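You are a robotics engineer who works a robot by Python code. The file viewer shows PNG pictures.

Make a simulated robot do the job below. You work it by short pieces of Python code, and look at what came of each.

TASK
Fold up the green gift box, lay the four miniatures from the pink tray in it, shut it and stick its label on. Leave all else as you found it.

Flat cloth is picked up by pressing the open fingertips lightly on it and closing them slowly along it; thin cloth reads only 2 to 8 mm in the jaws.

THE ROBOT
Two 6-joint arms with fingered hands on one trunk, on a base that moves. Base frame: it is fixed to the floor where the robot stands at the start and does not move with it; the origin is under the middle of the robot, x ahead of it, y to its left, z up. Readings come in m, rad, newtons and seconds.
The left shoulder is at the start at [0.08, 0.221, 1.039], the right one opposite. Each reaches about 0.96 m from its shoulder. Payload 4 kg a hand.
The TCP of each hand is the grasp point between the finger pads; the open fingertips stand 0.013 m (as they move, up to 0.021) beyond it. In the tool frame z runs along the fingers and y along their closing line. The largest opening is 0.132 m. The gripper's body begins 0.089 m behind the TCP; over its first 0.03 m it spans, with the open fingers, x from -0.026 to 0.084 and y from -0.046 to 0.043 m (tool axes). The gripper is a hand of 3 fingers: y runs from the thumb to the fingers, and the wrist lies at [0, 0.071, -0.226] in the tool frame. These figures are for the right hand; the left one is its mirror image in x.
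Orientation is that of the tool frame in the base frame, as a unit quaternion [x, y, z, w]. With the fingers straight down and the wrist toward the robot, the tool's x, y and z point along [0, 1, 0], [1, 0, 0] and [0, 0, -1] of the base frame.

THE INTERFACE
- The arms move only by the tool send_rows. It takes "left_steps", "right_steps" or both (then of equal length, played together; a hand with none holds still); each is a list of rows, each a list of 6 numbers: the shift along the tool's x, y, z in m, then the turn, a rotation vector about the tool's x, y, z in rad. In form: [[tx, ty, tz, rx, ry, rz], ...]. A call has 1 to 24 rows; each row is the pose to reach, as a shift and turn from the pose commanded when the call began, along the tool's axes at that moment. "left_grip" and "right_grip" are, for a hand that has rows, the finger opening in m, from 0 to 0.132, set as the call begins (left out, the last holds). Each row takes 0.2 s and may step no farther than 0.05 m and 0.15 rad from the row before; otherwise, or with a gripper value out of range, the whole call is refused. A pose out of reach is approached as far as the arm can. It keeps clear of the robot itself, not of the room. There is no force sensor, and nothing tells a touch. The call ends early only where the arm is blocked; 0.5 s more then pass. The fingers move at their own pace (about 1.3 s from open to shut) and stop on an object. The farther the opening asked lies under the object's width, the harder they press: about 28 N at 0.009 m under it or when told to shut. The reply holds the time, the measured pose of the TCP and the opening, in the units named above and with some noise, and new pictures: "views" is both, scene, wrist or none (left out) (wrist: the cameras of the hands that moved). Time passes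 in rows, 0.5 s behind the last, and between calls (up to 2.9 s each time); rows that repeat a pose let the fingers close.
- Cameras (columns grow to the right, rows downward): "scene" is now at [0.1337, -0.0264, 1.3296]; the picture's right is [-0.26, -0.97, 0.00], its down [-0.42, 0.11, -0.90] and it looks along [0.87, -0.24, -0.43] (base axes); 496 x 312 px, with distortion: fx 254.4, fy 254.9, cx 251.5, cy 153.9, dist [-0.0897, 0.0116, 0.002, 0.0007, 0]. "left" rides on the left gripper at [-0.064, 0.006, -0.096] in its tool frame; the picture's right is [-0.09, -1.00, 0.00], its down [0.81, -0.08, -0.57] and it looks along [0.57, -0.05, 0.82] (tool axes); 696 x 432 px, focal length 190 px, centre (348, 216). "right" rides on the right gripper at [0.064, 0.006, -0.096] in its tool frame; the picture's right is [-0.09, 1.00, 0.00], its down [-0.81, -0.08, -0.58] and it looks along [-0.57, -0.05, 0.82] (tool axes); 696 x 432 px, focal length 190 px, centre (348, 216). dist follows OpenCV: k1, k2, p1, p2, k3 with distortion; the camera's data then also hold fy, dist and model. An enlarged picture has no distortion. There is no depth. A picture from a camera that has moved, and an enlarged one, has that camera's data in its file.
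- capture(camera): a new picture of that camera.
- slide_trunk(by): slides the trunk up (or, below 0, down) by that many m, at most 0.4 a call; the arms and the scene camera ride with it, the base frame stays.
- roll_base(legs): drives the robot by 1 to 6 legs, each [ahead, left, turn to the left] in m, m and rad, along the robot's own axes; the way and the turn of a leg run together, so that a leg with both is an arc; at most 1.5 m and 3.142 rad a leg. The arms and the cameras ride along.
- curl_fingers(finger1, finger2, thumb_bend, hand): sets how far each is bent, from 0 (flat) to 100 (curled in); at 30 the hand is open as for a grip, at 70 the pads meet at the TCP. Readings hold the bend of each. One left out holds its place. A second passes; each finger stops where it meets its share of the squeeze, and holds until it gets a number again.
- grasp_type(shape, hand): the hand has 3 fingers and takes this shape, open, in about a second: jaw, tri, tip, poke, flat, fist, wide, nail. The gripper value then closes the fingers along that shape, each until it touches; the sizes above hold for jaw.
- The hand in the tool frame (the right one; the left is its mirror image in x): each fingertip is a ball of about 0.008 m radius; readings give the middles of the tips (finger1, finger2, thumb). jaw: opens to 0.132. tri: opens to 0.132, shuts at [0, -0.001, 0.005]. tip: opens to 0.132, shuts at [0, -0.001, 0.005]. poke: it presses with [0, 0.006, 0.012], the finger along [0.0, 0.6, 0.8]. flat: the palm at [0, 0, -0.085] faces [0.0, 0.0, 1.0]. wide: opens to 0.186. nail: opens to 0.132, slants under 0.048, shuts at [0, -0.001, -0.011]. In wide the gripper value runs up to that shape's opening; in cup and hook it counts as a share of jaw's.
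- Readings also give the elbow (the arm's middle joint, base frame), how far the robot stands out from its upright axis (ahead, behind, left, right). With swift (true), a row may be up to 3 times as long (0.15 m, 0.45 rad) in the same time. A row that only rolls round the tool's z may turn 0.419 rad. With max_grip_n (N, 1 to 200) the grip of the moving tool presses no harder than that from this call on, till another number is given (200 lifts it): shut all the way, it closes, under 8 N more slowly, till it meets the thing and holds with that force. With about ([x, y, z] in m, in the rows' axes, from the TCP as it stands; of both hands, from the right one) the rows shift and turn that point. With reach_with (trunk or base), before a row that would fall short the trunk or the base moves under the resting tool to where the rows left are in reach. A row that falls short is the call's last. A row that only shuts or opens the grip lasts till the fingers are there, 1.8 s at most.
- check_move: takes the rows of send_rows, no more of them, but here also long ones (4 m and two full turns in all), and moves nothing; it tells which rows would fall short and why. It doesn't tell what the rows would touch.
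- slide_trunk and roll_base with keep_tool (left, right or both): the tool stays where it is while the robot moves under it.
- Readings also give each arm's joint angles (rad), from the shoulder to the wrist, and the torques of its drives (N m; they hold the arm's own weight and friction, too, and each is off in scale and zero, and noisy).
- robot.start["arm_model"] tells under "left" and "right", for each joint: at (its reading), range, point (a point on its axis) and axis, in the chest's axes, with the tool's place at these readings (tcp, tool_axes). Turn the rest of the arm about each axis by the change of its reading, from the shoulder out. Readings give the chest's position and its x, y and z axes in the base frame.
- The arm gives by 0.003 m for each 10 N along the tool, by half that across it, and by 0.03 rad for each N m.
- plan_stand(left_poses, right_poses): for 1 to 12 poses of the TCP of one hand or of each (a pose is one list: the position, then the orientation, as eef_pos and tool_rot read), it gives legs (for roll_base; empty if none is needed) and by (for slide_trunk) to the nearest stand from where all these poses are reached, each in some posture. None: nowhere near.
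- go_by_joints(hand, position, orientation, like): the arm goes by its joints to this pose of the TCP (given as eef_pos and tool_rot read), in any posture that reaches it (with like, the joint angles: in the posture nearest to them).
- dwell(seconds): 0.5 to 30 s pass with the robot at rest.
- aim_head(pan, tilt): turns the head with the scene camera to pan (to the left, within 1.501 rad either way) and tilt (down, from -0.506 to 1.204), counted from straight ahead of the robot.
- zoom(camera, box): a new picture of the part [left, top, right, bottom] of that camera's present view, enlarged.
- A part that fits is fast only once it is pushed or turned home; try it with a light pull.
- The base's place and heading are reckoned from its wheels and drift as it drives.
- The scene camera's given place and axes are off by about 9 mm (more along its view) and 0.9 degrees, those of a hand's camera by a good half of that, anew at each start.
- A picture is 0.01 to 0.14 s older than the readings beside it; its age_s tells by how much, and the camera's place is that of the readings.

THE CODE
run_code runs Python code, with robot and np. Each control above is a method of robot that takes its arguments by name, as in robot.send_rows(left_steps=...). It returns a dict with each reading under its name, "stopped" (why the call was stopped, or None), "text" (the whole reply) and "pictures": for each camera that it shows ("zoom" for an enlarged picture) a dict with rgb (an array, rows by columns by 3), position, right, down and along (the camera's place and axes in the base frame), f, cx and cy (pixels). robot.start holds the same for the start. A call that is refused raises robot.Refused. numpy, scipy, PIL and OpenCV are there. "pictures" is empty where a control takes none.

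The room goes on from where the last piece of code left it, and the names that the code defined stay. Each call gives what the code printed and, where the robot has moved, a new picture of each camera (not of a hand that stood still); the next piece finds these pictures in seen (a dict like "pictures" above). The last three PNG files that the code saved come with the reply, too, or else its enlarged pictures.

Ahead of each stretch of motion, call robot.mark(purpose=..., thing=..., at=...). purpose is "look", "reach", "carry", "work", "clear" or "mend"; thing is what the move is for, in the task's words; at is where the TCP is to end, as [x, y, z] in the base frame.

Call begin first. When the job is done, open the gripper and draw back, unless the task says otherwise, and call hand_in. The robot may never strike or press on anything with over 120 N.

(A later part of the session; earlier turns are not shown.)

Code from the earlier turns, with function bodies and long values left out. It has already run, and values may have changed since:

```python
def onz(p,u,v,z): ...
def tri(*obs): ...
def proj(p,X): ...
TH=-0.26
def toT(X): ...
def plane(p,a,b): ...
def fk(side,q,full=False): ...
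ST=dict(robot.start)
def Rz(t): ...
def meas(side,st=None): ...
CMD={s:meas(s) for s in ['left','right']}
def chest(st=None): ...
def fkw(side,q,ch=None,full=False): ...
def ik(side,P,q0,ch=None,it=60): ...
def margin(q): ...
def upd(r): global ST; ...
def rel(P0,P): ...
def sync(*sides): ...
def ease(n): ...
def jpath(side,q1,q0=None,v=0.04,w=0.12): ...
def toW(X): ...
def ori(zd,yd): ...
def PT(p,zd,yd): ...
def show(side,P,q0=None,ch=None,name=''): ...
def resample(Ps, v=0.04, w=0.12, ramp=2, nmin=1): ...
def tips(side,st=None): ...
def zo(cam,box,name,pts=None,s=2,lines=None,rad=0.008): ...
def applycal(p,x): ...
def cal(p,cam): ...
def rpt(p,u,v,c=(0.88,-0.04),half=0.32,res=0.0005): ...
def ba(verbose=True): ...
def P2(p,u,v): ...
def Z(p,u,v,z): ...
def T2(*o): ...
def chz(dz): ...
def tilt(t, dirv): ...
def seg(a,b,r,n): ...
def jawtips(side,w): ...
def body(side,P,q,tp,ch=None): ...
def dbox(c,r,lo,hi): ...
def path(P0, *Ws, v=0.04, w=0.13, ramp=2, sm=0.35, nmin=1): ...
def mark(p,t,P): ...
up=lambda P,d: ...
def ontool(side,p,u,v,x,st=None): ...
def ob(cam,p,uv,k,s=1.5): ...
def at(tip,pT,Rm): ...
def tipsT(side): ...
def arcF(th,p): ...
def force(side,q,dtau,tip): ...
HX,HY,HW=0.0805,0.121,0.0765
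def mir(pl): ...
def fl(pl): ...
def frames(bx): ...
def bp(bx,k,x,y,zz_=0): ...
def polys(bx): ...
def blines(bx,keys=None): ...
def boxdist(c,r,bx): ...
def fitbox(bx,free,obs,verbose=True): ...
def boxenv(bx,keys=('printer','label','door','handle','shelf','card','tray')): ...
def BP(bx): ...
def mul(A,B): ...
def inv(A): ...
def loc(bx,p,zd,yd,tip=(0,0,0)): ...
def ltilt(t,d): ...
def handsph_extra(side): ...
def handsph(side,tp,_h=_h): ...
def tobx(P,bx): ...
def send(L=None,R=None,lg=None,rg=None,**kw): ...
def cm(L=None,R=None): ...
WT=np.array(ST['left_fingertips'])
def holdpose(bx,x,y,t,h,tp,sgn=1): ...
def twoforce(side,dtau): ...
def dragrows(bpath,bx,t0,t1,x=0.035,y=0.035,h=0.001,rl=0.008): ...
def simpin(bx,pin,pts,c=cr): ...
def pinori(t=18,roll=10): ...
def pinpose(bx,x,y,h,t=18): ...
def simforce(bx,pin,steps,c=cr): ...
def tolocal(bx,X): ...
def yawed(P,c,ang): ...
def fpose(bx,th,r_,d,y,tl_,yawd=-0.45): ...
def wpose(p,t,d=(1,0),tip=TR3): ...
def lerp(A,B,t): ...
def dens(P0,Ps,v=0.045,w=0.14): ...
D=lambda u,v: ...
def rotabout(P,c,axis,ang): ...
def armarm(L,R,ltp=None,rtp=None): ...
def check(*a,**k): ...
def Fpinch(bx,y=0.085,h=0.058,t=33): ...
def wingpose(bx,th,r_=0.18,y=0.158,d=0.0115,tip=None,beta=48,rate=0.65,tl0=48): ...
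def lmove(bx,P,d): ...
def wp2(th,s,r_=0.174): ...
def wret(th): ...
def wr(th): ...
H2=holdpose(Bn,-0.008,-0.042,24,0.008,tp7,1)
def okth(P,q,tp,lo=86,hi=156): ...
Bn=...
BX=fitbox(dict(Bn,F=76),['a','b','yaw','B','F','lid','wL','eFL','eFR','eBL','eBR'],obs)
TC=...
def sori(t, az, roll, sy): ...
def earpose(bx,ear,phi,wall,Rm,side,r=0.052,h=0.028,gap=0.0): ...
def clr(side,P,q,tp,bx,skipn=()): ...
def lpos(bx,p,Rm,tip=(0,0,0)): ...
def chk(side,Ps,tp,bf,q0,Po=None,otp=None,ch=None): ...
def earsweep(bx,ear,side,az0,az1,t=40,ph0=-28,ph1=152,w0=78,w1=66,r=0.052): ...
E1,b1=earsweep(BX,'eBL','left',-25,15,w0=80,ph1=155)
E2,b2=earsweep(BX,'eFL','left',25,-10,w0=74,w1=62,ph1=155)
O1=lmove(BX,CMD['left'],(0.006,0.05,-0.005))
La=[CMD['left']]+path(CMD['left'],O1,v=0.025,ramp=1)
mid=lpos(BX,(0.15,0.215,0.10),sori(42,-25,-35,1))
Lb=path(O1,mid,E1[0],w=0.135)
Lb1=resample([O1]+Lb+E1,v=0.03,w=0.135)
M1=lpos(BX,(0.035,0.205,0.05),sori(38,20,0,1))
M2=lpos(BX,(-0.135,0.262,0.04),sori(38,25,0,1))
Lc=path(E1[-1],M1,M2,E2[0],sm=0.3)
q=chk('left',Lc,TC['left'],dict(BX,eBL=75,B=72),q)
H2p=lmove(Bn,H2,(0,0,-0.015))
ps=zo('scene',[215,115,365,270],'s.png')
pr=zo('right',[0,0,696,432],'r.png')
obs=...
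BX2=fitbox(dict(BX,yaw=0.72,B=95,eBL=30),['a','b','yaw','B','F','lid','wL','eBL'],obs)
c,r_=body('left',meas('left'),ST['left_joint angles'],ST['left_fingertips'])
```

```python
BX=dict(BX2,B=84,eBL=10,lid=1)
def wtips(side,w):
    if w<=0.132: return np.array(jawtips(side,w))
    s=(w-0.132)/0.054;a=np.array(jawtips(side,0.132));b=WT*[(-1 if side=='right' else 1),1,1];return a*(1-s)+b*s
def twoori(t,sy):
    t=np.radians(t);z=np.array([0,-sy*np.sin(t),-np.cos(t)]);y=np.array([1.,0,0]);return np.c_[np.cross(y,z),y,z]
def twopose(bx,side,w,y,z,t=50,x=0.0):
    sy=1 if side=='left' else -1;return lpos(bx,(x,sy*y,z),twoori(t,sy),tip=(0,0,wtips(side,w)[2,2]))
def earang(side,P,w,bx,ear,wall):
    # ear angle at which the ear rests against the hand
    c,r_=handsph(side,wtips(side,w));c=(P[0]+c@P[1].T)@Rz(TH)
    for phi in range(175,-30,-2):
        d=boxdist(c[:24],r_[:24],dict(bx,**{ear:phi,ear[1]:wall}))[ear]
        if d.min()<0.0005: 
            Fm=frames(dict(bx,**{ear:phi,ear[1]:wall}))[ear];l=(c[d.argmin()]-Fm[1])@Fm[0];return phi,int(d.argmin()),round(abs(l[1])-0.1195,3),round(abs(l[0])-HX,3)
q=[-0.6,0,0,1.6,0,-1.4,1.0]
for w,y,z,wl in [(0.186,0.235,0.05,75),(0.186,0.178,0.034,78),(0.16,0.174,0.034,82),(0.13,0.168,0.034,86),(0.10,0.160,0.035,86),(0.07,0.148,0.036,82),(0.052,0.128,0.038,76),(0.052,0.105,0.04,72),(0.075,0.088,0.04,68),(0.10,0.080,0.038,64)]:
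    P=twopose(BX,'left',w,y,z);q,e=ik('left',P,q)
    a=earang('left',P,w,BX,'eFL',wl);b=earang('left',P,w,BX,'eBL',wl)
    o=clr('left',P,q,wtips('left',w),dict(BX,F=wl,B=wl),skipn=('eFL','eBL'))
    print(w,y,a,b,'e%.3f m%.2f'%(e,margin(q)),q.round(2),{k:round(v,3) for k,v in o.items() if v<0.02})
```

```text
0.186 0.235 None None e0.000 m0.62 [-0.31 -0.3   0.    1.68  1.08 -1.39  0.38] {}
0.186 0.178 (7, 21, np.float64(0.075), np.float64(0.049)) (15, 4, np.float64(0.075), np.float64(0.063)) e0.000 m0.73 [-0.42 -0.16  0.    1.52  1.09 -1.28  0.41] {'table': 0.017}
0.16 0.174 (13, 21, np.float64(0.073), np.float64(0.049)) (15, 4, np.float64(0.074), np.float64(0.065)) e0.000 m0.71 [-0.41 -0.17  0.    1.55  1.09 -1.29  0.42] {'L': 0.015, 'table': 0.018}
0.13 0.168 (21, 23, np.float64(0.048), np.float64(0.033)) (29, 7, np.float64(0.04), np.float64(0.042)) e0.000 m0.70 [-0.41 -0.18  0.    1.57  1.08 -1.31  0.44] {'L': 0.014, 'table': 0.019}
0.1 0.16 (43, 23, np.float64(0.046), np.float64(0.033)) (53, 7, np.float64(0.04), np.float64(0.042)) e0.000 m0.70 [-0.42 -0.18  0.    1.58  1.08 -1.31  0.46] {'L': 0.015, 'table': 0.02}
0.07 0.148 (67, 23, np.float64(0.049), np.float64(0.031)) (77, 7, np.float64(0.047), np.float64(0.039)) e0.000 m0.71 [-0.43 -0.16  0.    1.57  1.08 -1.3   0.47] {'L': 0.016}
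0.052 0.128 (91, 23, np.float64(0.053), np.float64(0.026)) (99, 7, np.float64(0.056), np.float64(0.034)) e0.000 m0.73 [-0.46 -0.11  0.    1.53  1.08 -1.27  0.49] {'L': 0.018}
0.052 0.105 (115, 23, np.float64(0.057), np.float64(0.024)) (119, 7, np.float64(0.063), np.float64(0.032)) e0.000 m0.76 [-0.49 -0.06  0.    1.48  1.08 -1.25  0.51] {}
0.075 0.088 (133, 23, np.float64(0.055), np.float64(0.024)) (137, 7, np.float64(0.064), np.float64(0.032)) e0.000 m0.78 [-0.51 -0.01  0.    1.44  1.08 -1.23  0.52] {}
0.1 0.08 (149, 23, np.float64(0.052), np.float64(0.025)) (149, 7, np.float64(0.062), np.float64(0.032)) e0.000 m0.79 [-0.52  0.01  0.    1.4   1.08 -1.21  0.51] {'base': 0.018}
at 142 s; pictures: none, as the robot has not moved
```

```python
sync('left')
O1=lmove(BX,CMD['left'],(0.014,0.045,0.004));O2=lmove(BX,CMD['left'],(0.012,0.125,0.012))
La=path(CMD['left'],O1,O2,v=0.035)
q=chk('left',La[1:],TC['left'],BX,ST['left_joint angles'])
T0=twopose(BX,'left',0.186,0.235,0.042,x=-0.015)
Lb=path(O2,lmove(BX,lerp(O2,T0,0.5),(0,0.02,0.045)),T0,w=0.14)
q=chk('left',Lb,lambda i:wtips('left',min(0.186,0.02*(i+1))),BX,q)
tp10=jawtips('right',0.10)
H3=holdpose(BX,-0.006,-0.052,24,0.008,tp10,1)
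Rb=path(CMD['right'],lmove(BX,CMD['right'],(0,0,0.035)),lmove(BX,H3,(0,0,0.02)),lmove(BX,H3,(0,0,0.004)),v=0.02)
Rb=Rb+[lmove(BX,H3,(0,0,-0.006)),lmove(BX,H3,(0,0,-0.017))]
q2=chk('right',Rb[2:-2],tp10,BX,ST['right_joint angles'],Po=T0)
print(len(La),len(Lb),len(Rb));cm(La+Lb,[CMD['right']]*len(La)+Rb)
```

```text
n 5 err 0.0000 marg 0.36 q [-0.35 -0.12  0.    1.77  0.01 -1.65 -0.55] {'B': (0.003, 0, 5), 'eBL': (0.001, 0, 5), 'lid': (0.007, 0, 3), 'wL': (-0.008, 0, 0), 'ARM': (0.094, 0, 7)}
n 14 err 0.0000 marg 0.22 q [-0.36 -0.31  0.    1.67  1.09 -1.34  0.38] {'eBL': (0.014, 1, 7), 'wL': (0.015, 6, 7), 'Li': (0.019, 2, 23), 'ARM': (0.127, 12, 29)}
n 5 err 0.0000 marg 0.83 q [ 0.15 -0.11  0.    1.66 -0.29 -0.84 -2.07] {'base': (0.002, 4, 7), 'F': (-0.001, 4, 29), 'R': (0.006, 4, 23), 'table': (0.006, 4, 7), 'ARM': (0.147, 0, 32)}
6 14 9
CM: every row is in reach
at 145 s; pictures: scene
```

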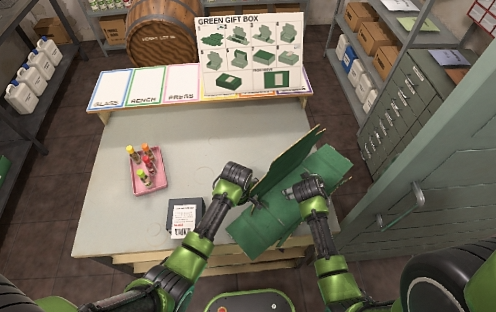

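```python
H3=holdpose(BX,-0.004,-0.052,14,0.008,tp10,1)
Rb=path(CMD['right'],lmove(BX,CMD['right'],(0,0,0.035)),lmove(BX,H3,(0,0,0.02)),lmove(BX,H3,(0,0,0.004)),v=0.02)
H3p=lmove(BX,H3,(0,0,-0.019))
Rb=Rb+[lmove(BX,H3,(0,0,-0.007)),H3p]
q2=chk('right',Rb[2:-2],tp10,BX,ST['right_joint angles'],Po=T0)
if cm(La+Lb,[CMD['right']]*len(La)+Rb):
    mark('mend','green gift box (back out from behind the wall)',O2)
    r=send(La)
    mark('reach','green gift box (left ears)',T0)
    r=send(Lb,Rb,lg=0.186,rg=0.10)
    print([tolocal(BX,x) for x in tipsT('left')],[tolocal(BX,x) for x in tipsT('right')],ST['right_joint torques'],ST['left_joint torques'])
    ps=zo('scene',[200,115,365,270],'s.png',lines=blines(BX))
    pl=zo('left',[0,0,696,432],'l.png',lines=blines(BX,['B','eBL','F','eFL','base']))
```

```text
n 5 err 0.0000 marg 0.84 q [ 0.07 -0.04  0.    1.62 -0.43 -1.01 -2.05] {'base': (0.002, 4, 7), 'F': (0.014, 4, 29), 'R': (0.006, 4, 23), 'table': (0.006, 4, 7), 'ARM': (0.146, 0, 32)}
CM: every row is in reach
left T [0.6237 0.0881 0.9046] err [-1.0559 -4.5757  0.9   ] rot [ 0.0001 -0.0007 -0.0018] w 0.0 q [-0.358 -0.12   0.     1.773  0.009 -1.648 -0.541]
left T [0.5255 0.0106 0.8856] err [-0.9639 -2.2763  0.0378] rot [ 0.0029 -0.0012  0.0015] w 0.1837 q [-0.375 -0.312  0.     1.667  1.084 -1.314  0.391]
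right T [ 0.6969 -0.2079  0.8676] err [ 2.4609 -2.6867 14.0182] rot [-0.0077 -0.0059  0.0007] w 0.1006 q [ 0.07  -0.038  0.     1.587 -0.443 -0.976 -2.037]
[array([0.0861, 0.2245, 0.0495]), array([0.0856, 0.2401, 0.0316]), array([-0.1182,  0.2326,  0.0397])] [array([-0.0158,  0.0024,  0.0076]), array([0.0062, 0.0029, 0.0137]), array([-0.0054, -0.1144,  0.0089])] [-0.11, -1.54, 0.21, -3.5, 0.52, -1.09, -0.21] [-0.46, 3.21, 0.13, 7.54, 0.81, -0.06, -0.22]
at 153 s; pictures: scene, right, left, s.png, l.png
```

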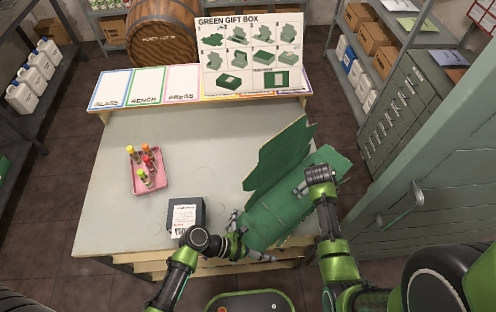

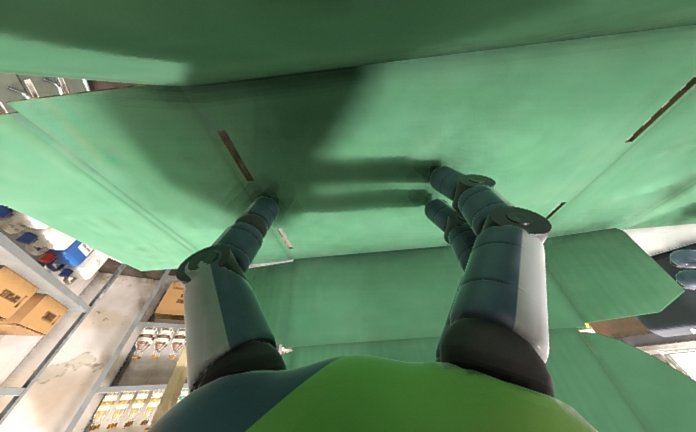

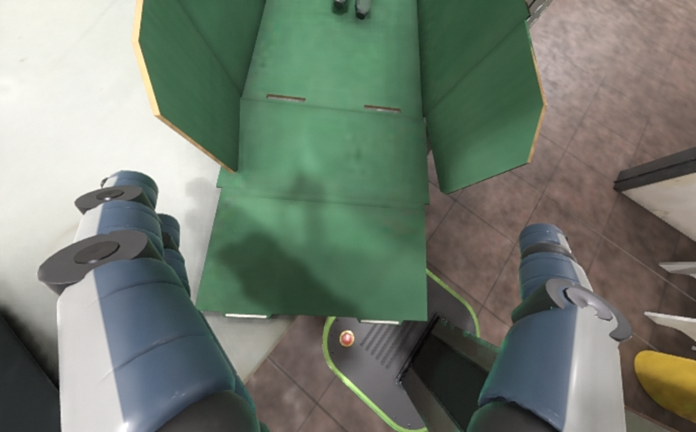

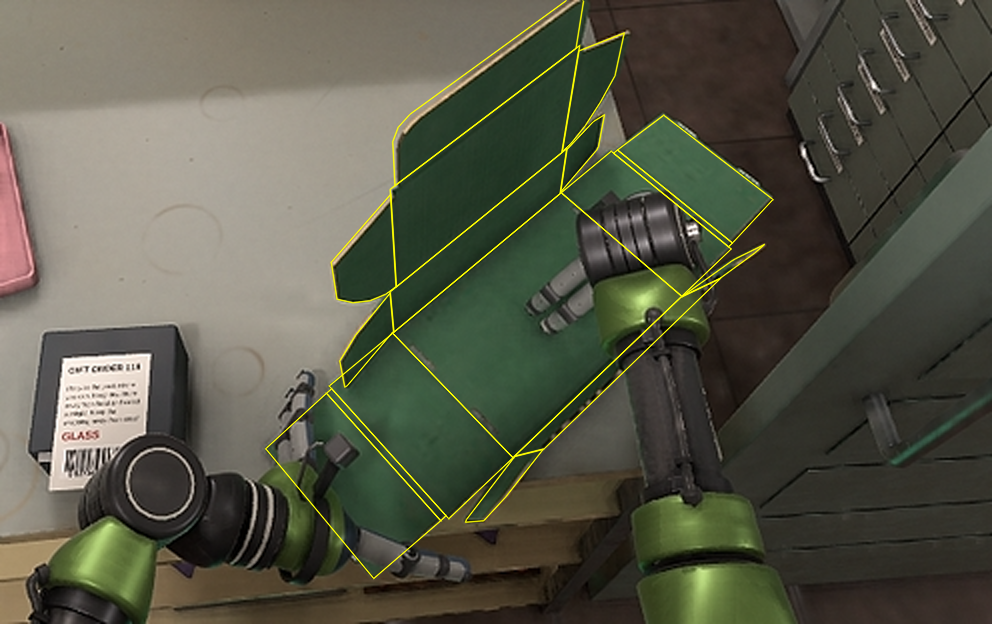

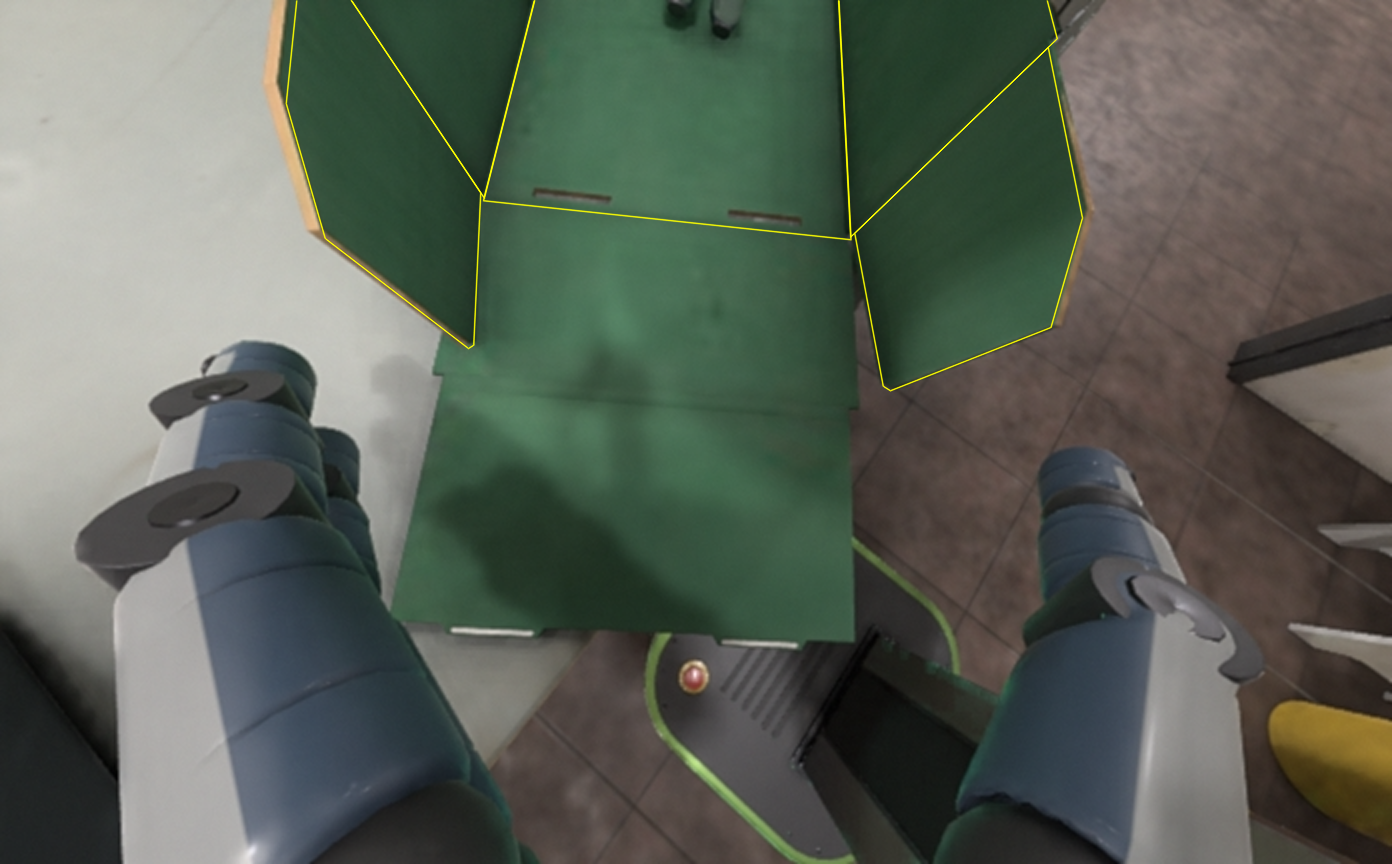

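```python
A1=twopose(BX,'left',0.186,0.200,0.037,x=-0.012);A2=twopose(BX,'left',0.186,0.180,0.034,x=-0.010)
La=path(CMD['left'],A1,A2,v=0.022)
seq=[(0.17,0.177,0.034,-0.008),(0.15,0.174,0.034,-0.006),(0.13,0.170,0.034,-0.004),(0.11,0.165,0.035,-0.002),(0.09,0.159,0.035,0),(0.07,0.151,0.036,0),(0.055,0.141,0.037,0),(0.052,0.129,0.038,0),(0.052,0.117,0.039,0),(0.052,0.106,0.04,0)]
Lb=[twopose(BX,'left',w,y,z,x=x) for w,y,z,x in seq]
if cm(La+Lb):
    mark('work','green gift box (fold left ears in)',Lb[-1])
    r=send(La)
    r=send(Lb,lg=0.05)
    print([tolocal(BX,x) for x in tipsT('left')],ST['left_joint torques'],ST['right_joint torques'])
    Bv=dict(BX,eFL=113,eBL=118,F=72,B=78)
    ps=zo('scene',[200,115,365,270],'s.png',lines=blines(Bv))
    pr=zo('right',[348,60,696,400],'r.png',lines=blines(Bv,['B','eBL','F','eFL','base']))
```

```text
CM: every row is in reach
left T [ 0.5581 -0.0314  0.8783] err [-4.6215 -2.5319  0.7378] rot [ 0.0007  0.0027 -0.0165] w 0.186 q [-0.449 -0.178  0.     1.532  1.094 -1.272  0.417]
left T [ 0.6004 -0.0662  0.9001] err [-1.7197  0.1405 -0.7275] rot [ 0.0043 -0.0015  0.0208] w 0.1608 q [-0.504 -0.068  0.     1.496  1.07  -1.222  0.531]
[array([0.0884, 0.114 , 0.0588]), array([0.0828, 0.1251, 0.0372]), array([-0.0932,  0.1191,  0.0513])] [-4.37, 12.01, 0.36, 9.36, 2.07, -0.22, -1.17] [-2.56, -1.07, -0.32, -2.76, 0.78, -0.5, 0.22]
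at 157 s; pictures: scene, left, s.png, r.png
```

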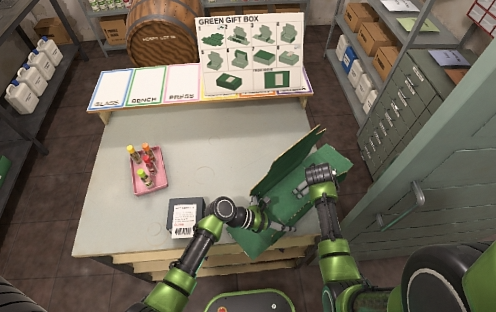

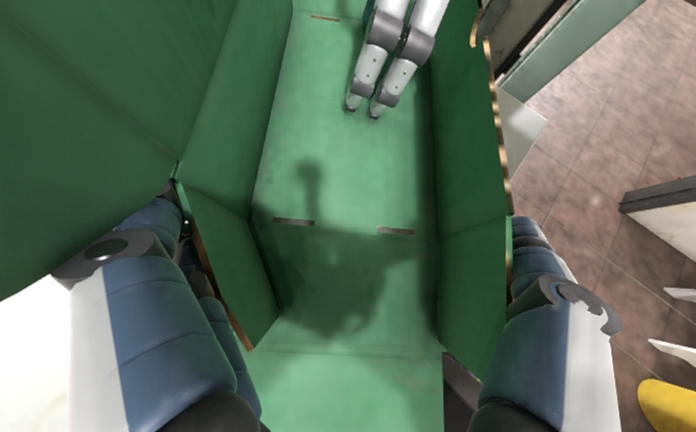

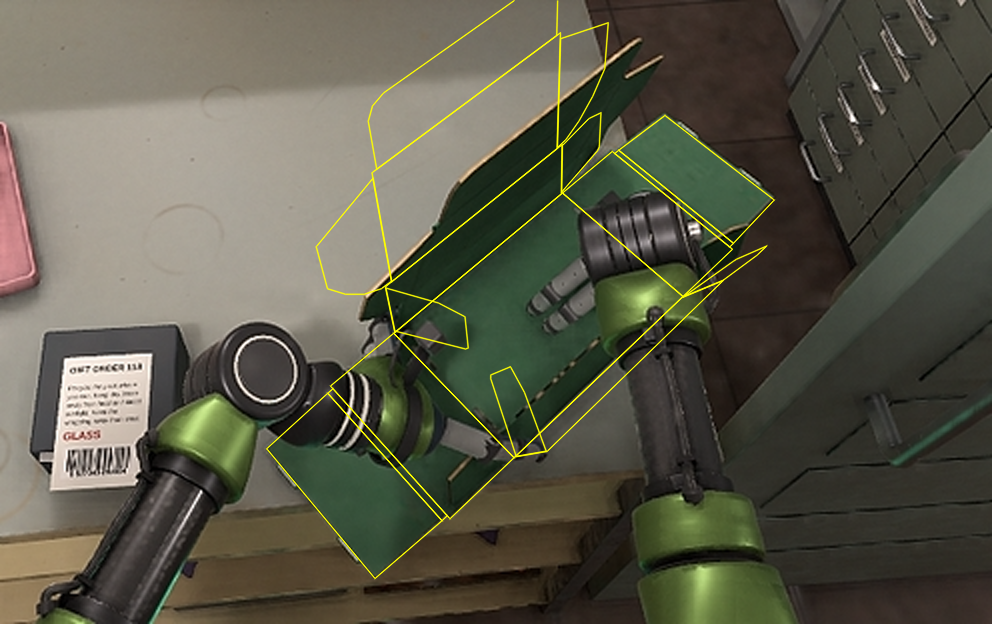

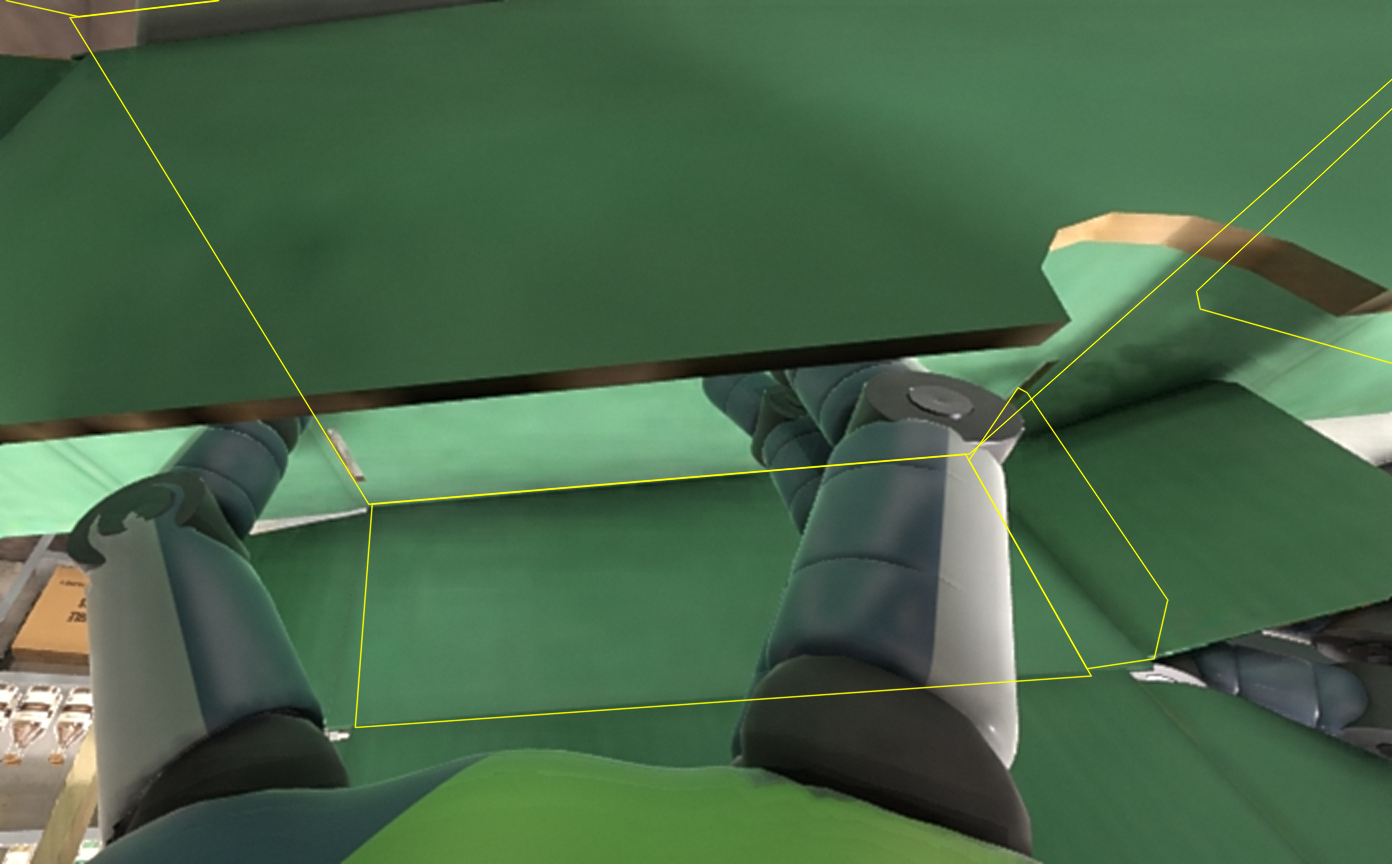

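```python
r=upd(robot.dwell(seconds=0.5))
print(ST['left_width'],ST['left_bend'],ST['left_fingertips'],[tolocal(BX,x) for x in tipsT('left')],ST['left_joint torques'],ST['right_joint torques'])
Bv=dict(BX,eFL=3,eBL=20,F=97,B=96)
pl=zo('left',[0,0,696,432],'l.png',lines=blines(Bv,['B','eBL','F','eFL','base']))
ps=zo('scene',[225,170,305,260],'s.png',lines=blines(Bv))
```

```text
0.1622 [16.0, 21.0, 32.0] [[-0.0125, 0.0891, -0.0052], [0.0122, 0.0843, 0.0006], [0.0009, -0.0931, -0.0076]] [array([0.0884, 0.1144, 0.0606]), array([0.0834, 0.1258, 0.038 ]), array([-0.094 ,  0.1204,  0.0511])] [-4.5, 11.55, 0.14, 9.69, 2.0, -0.37, -1.14] [-1.56, -1.05, -0.17, -3.06, 0.77, -0.7, 0.04]
at 158 s; pictures: scene, l.png, s.png
```

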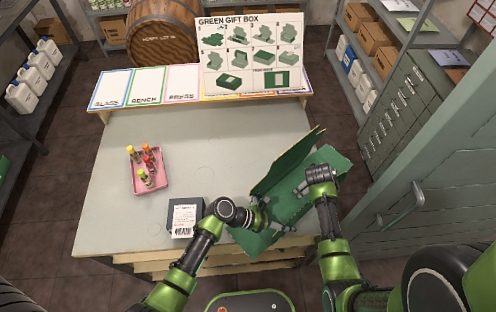

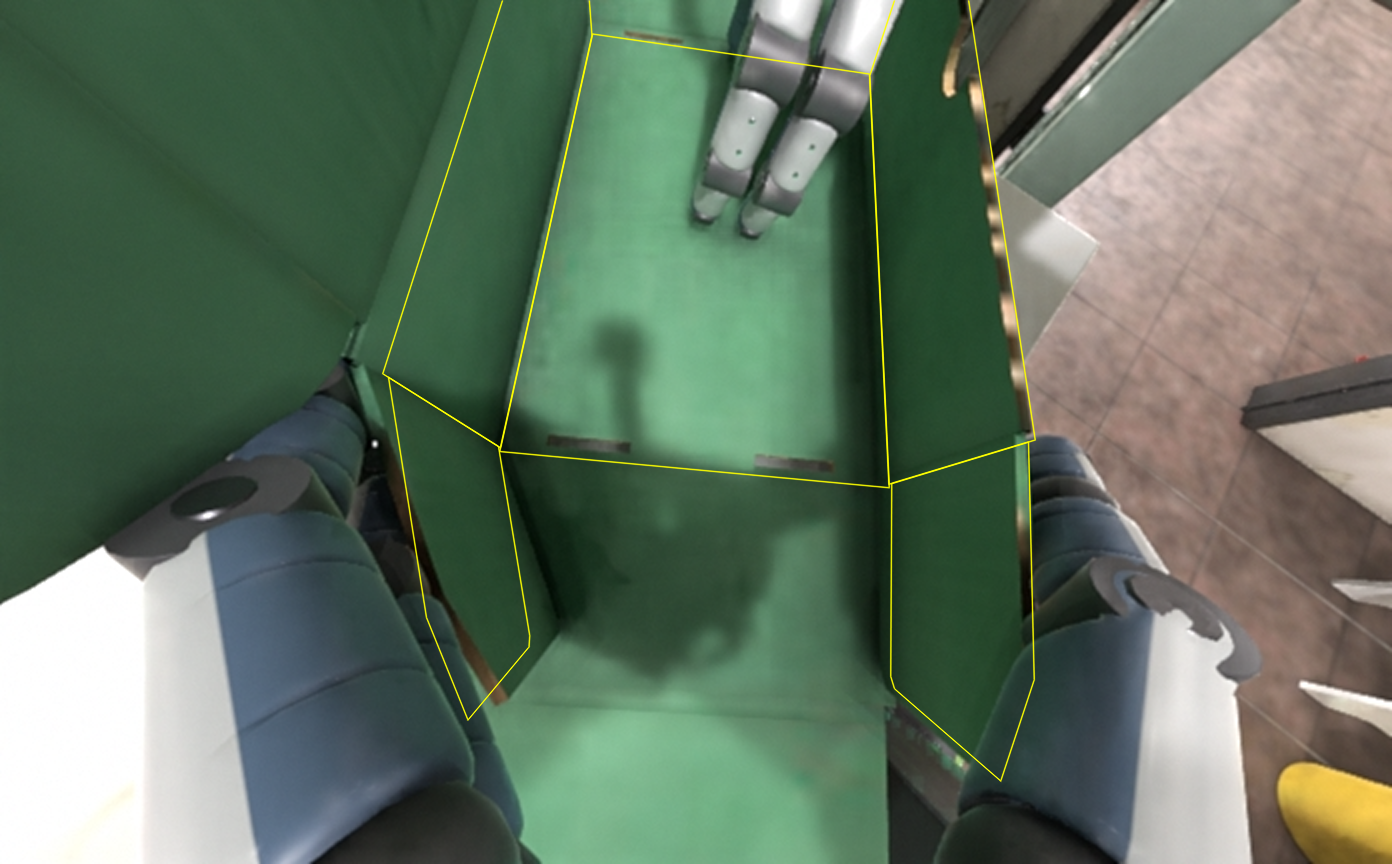

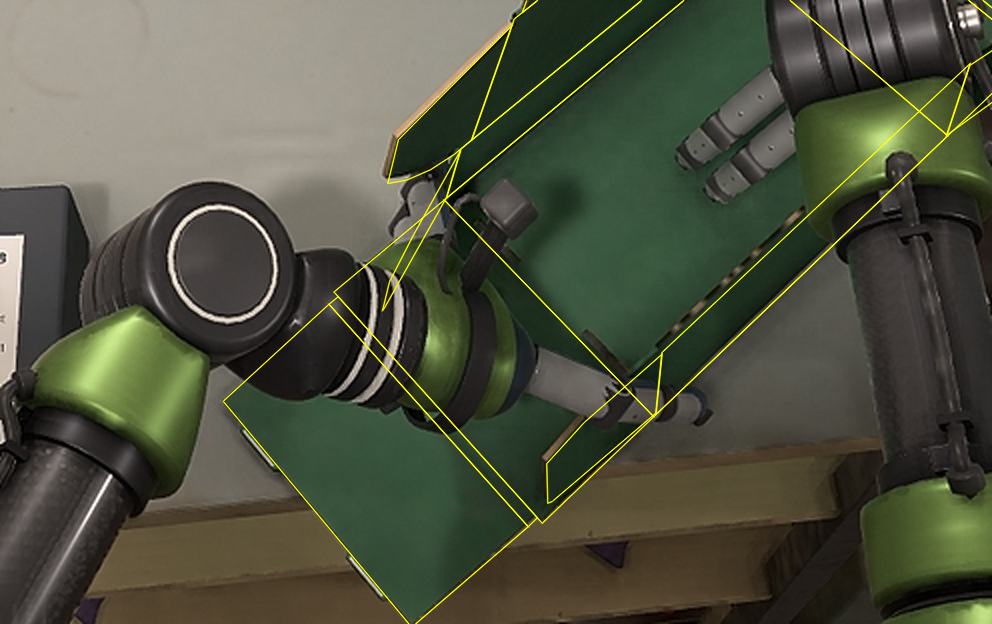

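```python
q=ST['left_joint angles']
for w,y,z,wl in [(0.186,0.166,0.028,80),(0.15,0.166,0.028,86),(0.11,0.162,0.028,88),(0.07,0.158,0.03,86),(0.05,0.155,0.03,82),(0.05,0.13,0.034,78),(0.05,0.105,0.038,74),(0.10,0.082,0.036,66)]:
    P=twopose(BX,'left',w,y,z,t=58);q,e=ik('left',P,q)
    a=earang('left',P,w,BX,'eFL',wl);b=earang('left',P,w,BX,'eBL',wl)
    o=clr('left',P,q,wtips('left',w),dict(BX,F=wl,B=wl),skipn=('eFL','eBL'))
    print(w,y,a,b,'e%.3f m%.2f'%(e,margin(q)),{k:round(v,3) for k,v in o.items() if v<0.025},toT(P[0]))
C1=twopose(BX,'left',0.16,0.169,0.028,t=58,x=-0.003)
La=[CMD['left']]+path(CMD['left'],C1,v=0.02)
q=chk('left',La,wtips('left',0.186),dict(BX,F=85,B=88,eFL=0,eBL=15),ST['left_joint angles'])
```

```text
0.186 0.166 (13, 19, np.float64(0.085), np.float64(0.05)) (19, 3, np.float64(0.077), np.float64(0.06)) e0.000 m0.79 {'L': 0.017, 'Ls': 0.023, 'table': 0.011, 'printer': 0.014, 'label': 0.014} [ 0.5798 -0.0354  0.8733]
0.15 0.166 (13, 20, np.float64(0.078), np.float64(0.047)) (15, 4, np.float64(0.071), np.float64(0.057)) e0.000 m0.76 {'L': 0.007, 'Ls': 0.021, 'Li': 0.024, 'table': 0.011, 'printer': 0.022, 'label': 0.015} [ 0.5734 -0.0265  0.8801]
0.11 0.162 (35, 23, np.float64(0.045), np.float64(0.027)) (43, 7, np.float64(0.039), np.float64(0.037)) e0.000 m0.75 {'L': 0.007, 'Ls': 0.023, 'table': 0.012, 'label': 0.019} [ 0.5706 -0.0226  0.8856]
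0.07 0.158 (55, 23, np.float64(0.054), np.float64(0.027)) (63, 7, np.float64(0.05), np.float64(0.037)) e0.000 m0.75 {'L': 0.009, 'table': 0.014, 'label': 0.023} [ 0.5709 -0.0231  0.8897]
0.05 0.155 (63, 23, np.float64(0.061), np.float64(0.023)) (71, 7, np.float64(0.059), np.float64(0.033)) e0.000 m0.75 {'L': 0.009, 'table': 0.014, 'label': 0.023} [ 0.573  -0.0259  0.8895]
0.05 0.13 (89, 23, np.float64(0.053), np.float64(0.024)) (97, 7, np.float64(0.055), np.float64(0.033)) e0.000 m0.78 {'base': 0.017, 'L': 0.013, 'table': 0.018} [ 0.5876 -0.0462  0.8935]
0.05 0.105 (115, 23, np.float64(0.056), np.float64(0.024)) (119, 7, np.float64(0.062), np.float64(0.033)) e0.000 m0.81 {'base': 0.017, 'L': 0.019, 'table': 0.022} [ 0.6022 -0.0664  0.8975]
0.1 0.082 (149, 23, np.float64(0.05), np.float64(0.024)) (149, 15, np.float64(0.043), np.float64(0.014)) e0.000 m0.85 {'base': 0.015, 'F': 0.024, 'B': 0.021, 'table': 0.02} [ 0.6166 -0.0864  0.8944]
n 6 err 0.0000 marg 0.76 q [-0.4  -0.17  0.    1.45  1.22 -1.23  0.2 ] {'F': (0.009, 0, 22), 'B': (0.004, 0, 6), 'eFL': (-0.009, 3, 20), 'eBL': (-0.004, 1, 11), 'lid': (0.009, 0, 6), 'wL': (-0.007, 0, 4), 'L': (0.018, 5, 15), 'table': (0.016, 5, 15), 'label': (0.015, 5, 32), 'ARM': (0.075, 0, 29)}
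at 158 s; pictures: none, as the robot has not moved
```

```python
C1=twopose(BX,'left',0.16,0.170,0.028,t=55,x=-0.003)
La=[CMD['left']]+path(CMD['left'],C1,v=0.02)
mark('mend','green gift box (left ears)',C1)
r=send(La,lg=0.182)
print([tolocal(BX,x) for x in tipsT('left')],ST['left_joint torques'])
tq0=np.array(ST['left_joint torques'])
C2=twopose(BX,'left',0.07,0.159,0.029,t=55,x=-0.001)
mark('work','green gift box (fold left ears in)',C2)
r=send([lerp(C1,C2,s) for s in (0,0,0.15,0.35,0.6,0.85,1,1)],lg=0.05)
print(ST['left_bend'],[tolocal(BX,x) for x in tipsT('left')],ST['left_joint torques'])
pl=zo('left',[0,0,696,432],'l.png',lines=blines(BX,['base']))
ps=zo('scene',[225,170,305,260],'s.png',lines=blines(BX,['base','L']))
```

```text
left T [ 0.5677 -0.0316  0.8776] err [-2.586  -4.2759 -0.3511] rot [ 0.0057 -0.0039 -0.0016] w 0.1802 q [-0.426 -0.175  0.     1.48   1.168 -1.23   0.29 ]
[array([0.09  , 0.1642, 0.0403]), array([0.0907, 0.1772, 0.021 ]), array([-0.1061,  0.1724,  0.0293])] [-0.05, 5.07, 0.24, 7.66, 0.81, -0.03, -0.2]
left T [ 0.5684 -0.0275  0.89  ] err [-1.365  -4.3545  0.741 ] rot [ 0.0044 -0.0041  0.0014] w 0.1523 q [-0.412 -0.19   0.     1.534  1.154 -1.257  0.318]
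[23.0, 25.0, 32.0] [array([0.0775, 0.1588, 0.0467]), array([0.0753, 0.1726, 0.0269]), array([-0.0858,  0.1658,  0.0358])] [-0.03, 5.1, 0.11, 7.51, 0.84, 0.12, -0.19]
at 163 s; pictures: scene, left, l.png, s.png
```

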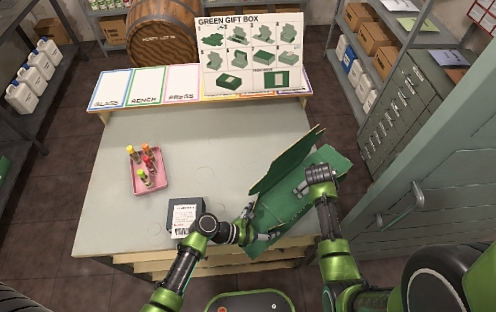

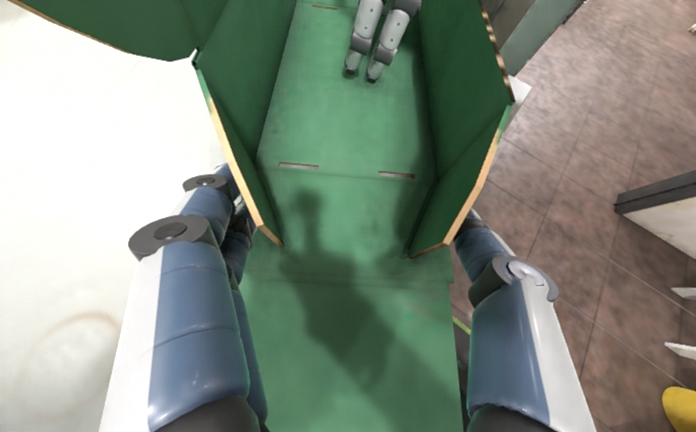

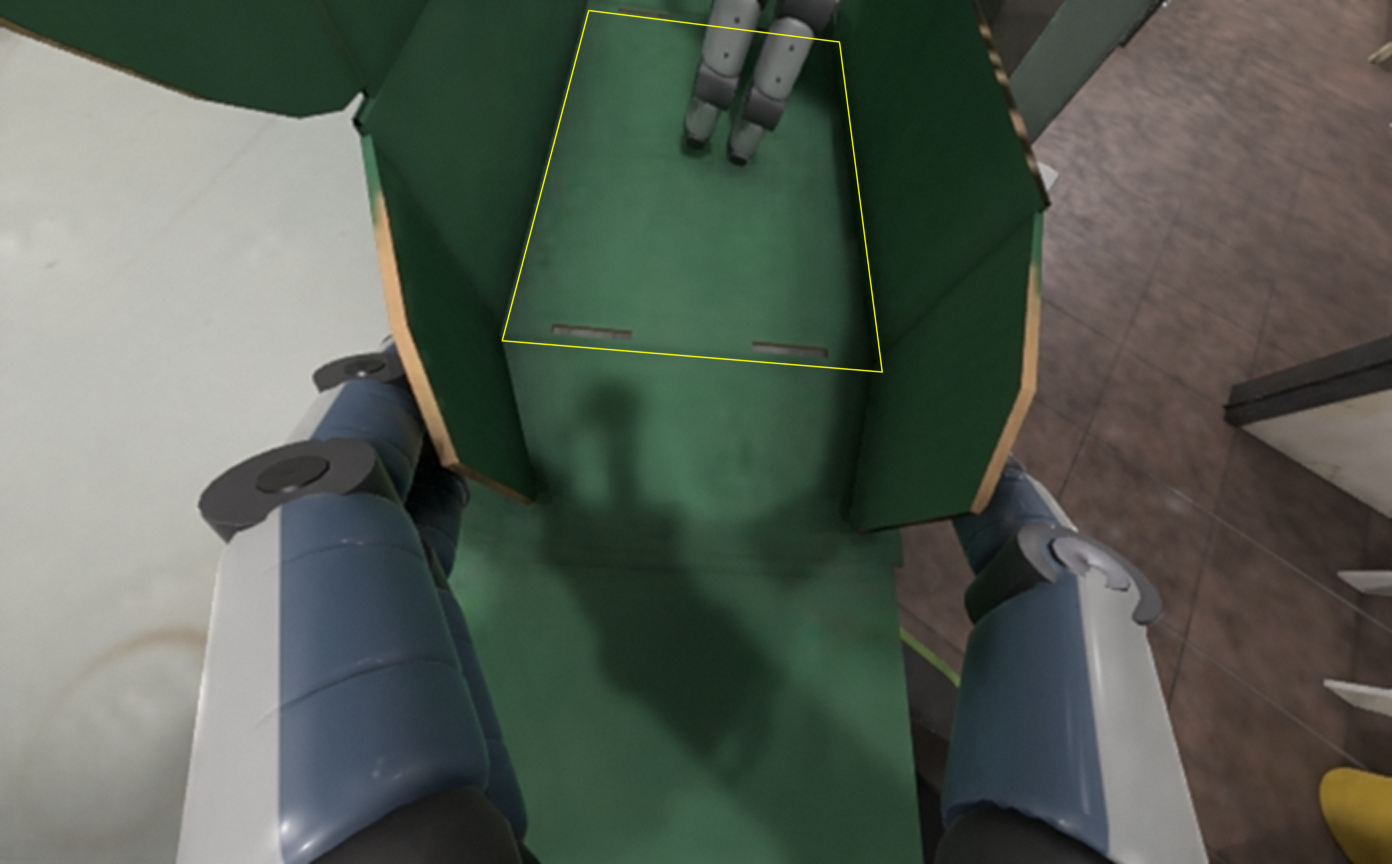

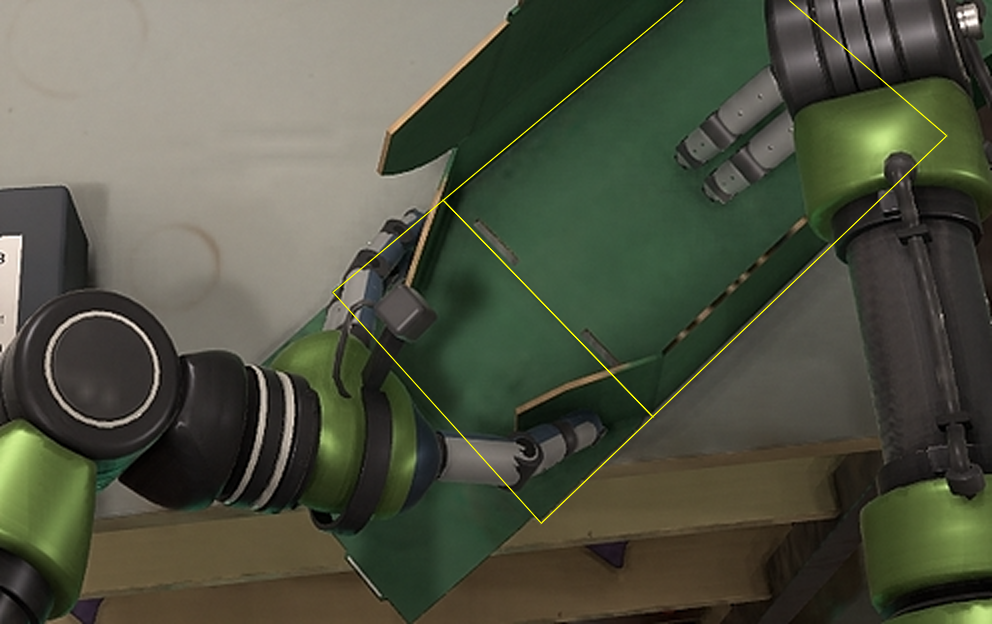

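```python
for i in range(2):
    r=upd(robot.dwell(seconds=0.7))
    print(ST['time'],ST['left_width'],ST['left_bend'],[tolocal(BX,x) for x in tipsT('left')],ST['left_joint torques'])
pl=zo('left',[0,0,696,432],'l.png',lines=blines(BX,['base']))
```

```text
163.9 0.1211 [34.0, 37.0, 34.0] [array([0.0658, 0.1547, 0.044 ]), array([0.0599, 0.1679, 0.0227]), array([-0.0634,  0.1607,  0.0321])] [-2.44, 4.25, 0.17, 6.57, 1.15, -1.2, -0.22]
164.8 0.1166 [34.0, 37.0, 36.0] [array([0.064 , 0.1551, 0.0439]), array([0.06  , 0.1676, 0.0228]), array([-0.0634,  0.1604,  0.0335])] [-2.57, 3.45, 0.2, 6.79, 1.22, -1.21, -0.22]
at 165 s; pictures: scene, left, l.png
```

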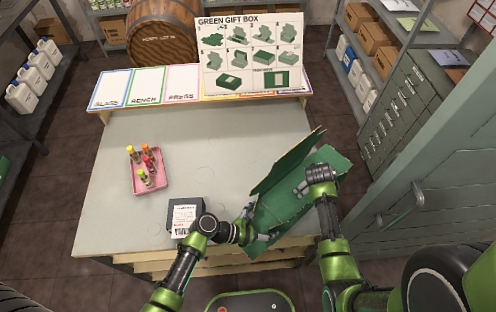

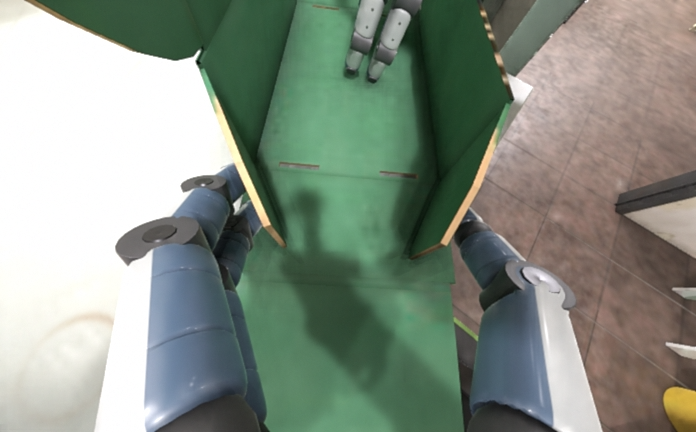

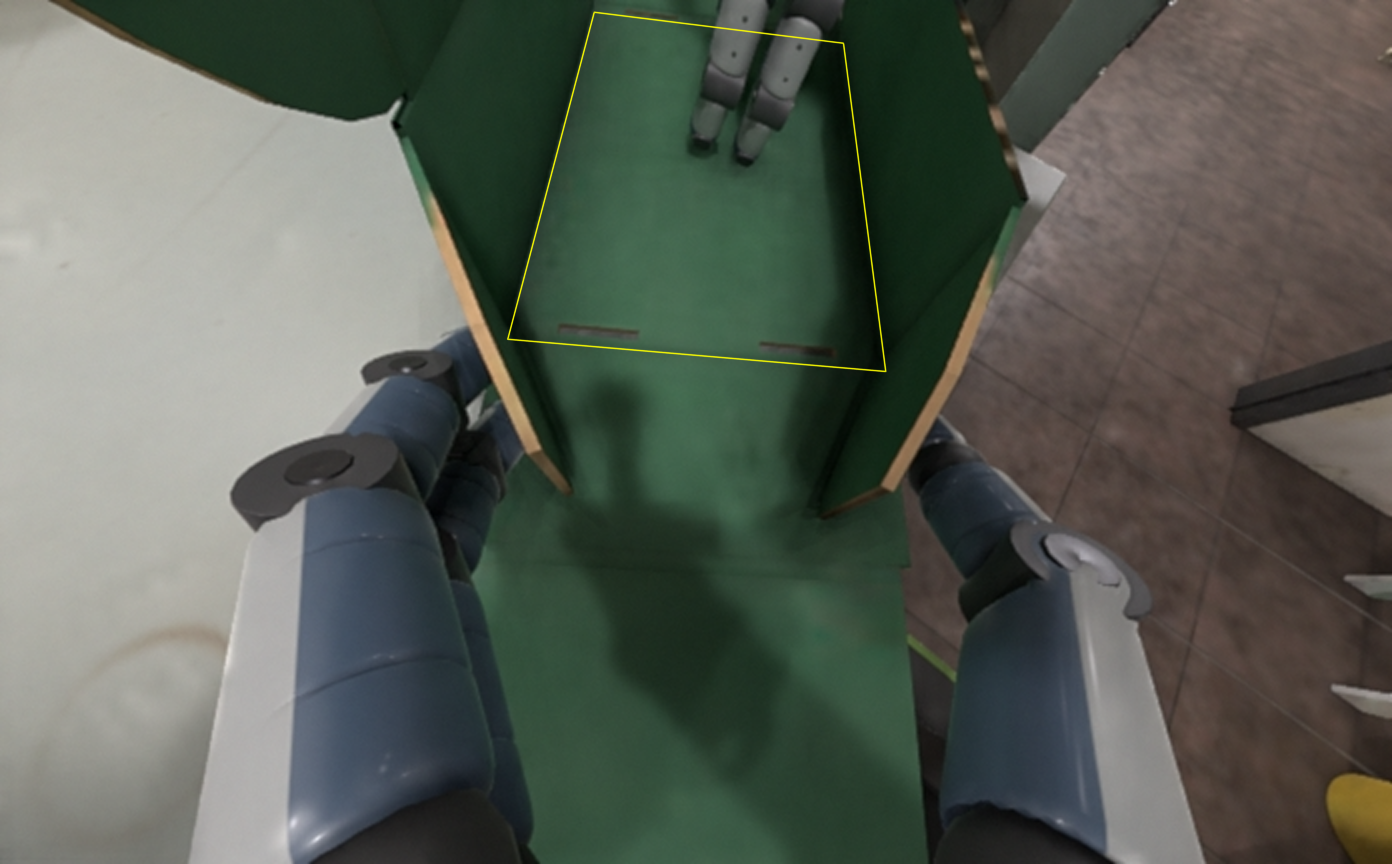

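```python
q=ST['left_joint angles']
for w,y,z,wl,t in [(0.135,0.169,0.019,88,38),(0.11,0.168,0.019,90,38),(0.08,0.164,0.019,90,38),(0.05,0.158,0.020,88,40),(0.05,0.135,0.028,80,45),(0.05,0.105,0.036,74,50),(0.10,0.082,0.036,66,50)]:
    P=twopose(BX,'left',w,y,z,t=t);q,e=ik('left',P,q)
    a=earang('left',P,w,BX,'eFL',wl);b=earang('left',P,w,BX,'eBL',wl)
    o=clr('left',P,q,wtips('left',w),dict(BX,F=wl,B=wl+3),skipn=('eFL','eBL'))
    print(w,y,a,b,'e%.3f m%.2f'%(e,margin(q)),{k:round(v,3) for k,v in o.items() if v<0.025})
C3=twopose(BX,'left',0.11,0.168,0.0195,t=38,x=0.001)
La=[CMD['left']]+path(CMD['left'],C3,v=0.015,w=0.12)
mark('work','green gift box (fold left ears in)',C3)
r=send(La,lg=0.138)
print([tolocal(BX,x) for x in tipsT('left')],ST['left_joint torques'])
C4=twopose(BX,'left',0.07,0.163,0.0195,t=38,x=0.001)
r=send([lerp(C3,C4,s) for s in np.linspace(0,1,12)],lg=0.046)
print(ST['time'],ST['left_bend'],[tolocal(BX,x) for x in tipsT('left')],ST['left_joint torques'])
pl=zo('left',[0,0,696,432],'l.png',lines=blines(BX,['base']))
```

```text
0.135 0.169 (19, 19, np.float64(0.082), np.float64(0.058)) (23, 7, np.float64(0.039), np.float64(0.025)) e0.000 m0.63 {'L': 0.001, 'Ls': 0.016, 'Li': 0.021, 'table': 0.005}
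0.11 0.168 (29, 23, np.float64(0.05), np.float64(0.019)) (37, 7, np.float64(0.041), np.float64(0.026)) e0.000 m0.62 {'L': 0.001, 'Ls': 0.017, 'Li': 0.021, 'table': 0.005}
0.08 0.164 (45, 23, np.float64(0.054), np.float64(0.019)) (55, 7, np.float64(0.046), np.float64(0.026)) e0.000 m0.62 {'L': 0.001, 'Ls': 0.019, 'Li': 0.024, 'table': 0.005}
0.05 0.158 (59, 23, np.float64(0.06), np.float64(0.018)) (69, 7, np.float64(0.055), np.float64(0.025)) e0.000 m0.64 {'L': 0.002, 'Ls': 0.024, 'table': 0.006}
0.05 0.135 (83, 23, np.float64(0.052), np.float64(0.019)) (93, 7, np.float64(0.053), np.float64(0.027)) e0.000 m0.70 {'base': 0.019, 'L': 0.009, 'table': 0.013}
0.05 0.105 (115, 23, np.float64(0.056), np.float64(0.022)) (121, 7, np.float64(0.061), np.float64(0.03)) e0.000 m0.76 {'base': 0.016, 'L': 0.018, 'table': 0.021}
0.1 0.082 (149, 23, np.float64(0.05), np.float64(0.024)) (149, 7, np.float64(0.059), np.float64(0.032)) e0.000 m0.79 {'base': 0.016, 'F': 0.024, 'B': 0.02, 'table': 0.021}
left T [ 0.5666 -0.0222  0.8788] err [-2.3031 -3.5354 -0.4009] rot [-0.001  -0.0034  0.0015] w 0.1252 q [-0.469 -0.122  0.     1.581  0.93  -1.374  0.695]
[array([0.069 , 0.1585, 0.0289]), array([0.0656, 0.177 , 0.0136]), array([-0.0743,  0.1686,  0.0224])] [-0.19, 6.63, 0.16, 7.23, 0.76, -0.02, -0.2]
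left T [ 0.5677 -0.0241  0.8837] err [-2.7776 -3.3604  1.3756] rot [ 0.0057 -0.008   0.002 ] w 0.0299 q [-0.476 -0.119  0.     1.59   0.92  -1.377  0.712]
170.7 [61.0, 62.0, 61.0] [array([0.0195, 0.1565, 0.0336]), array([0.0188, 0.1757, 0.0193]), array([-0.0255,  0.1671,  0.0282])] [-0.47, 6.86, 0.16, 8.12, 0.97, 0.3, -0.27]
at 171 s; pictures: scene, left, l.png
```

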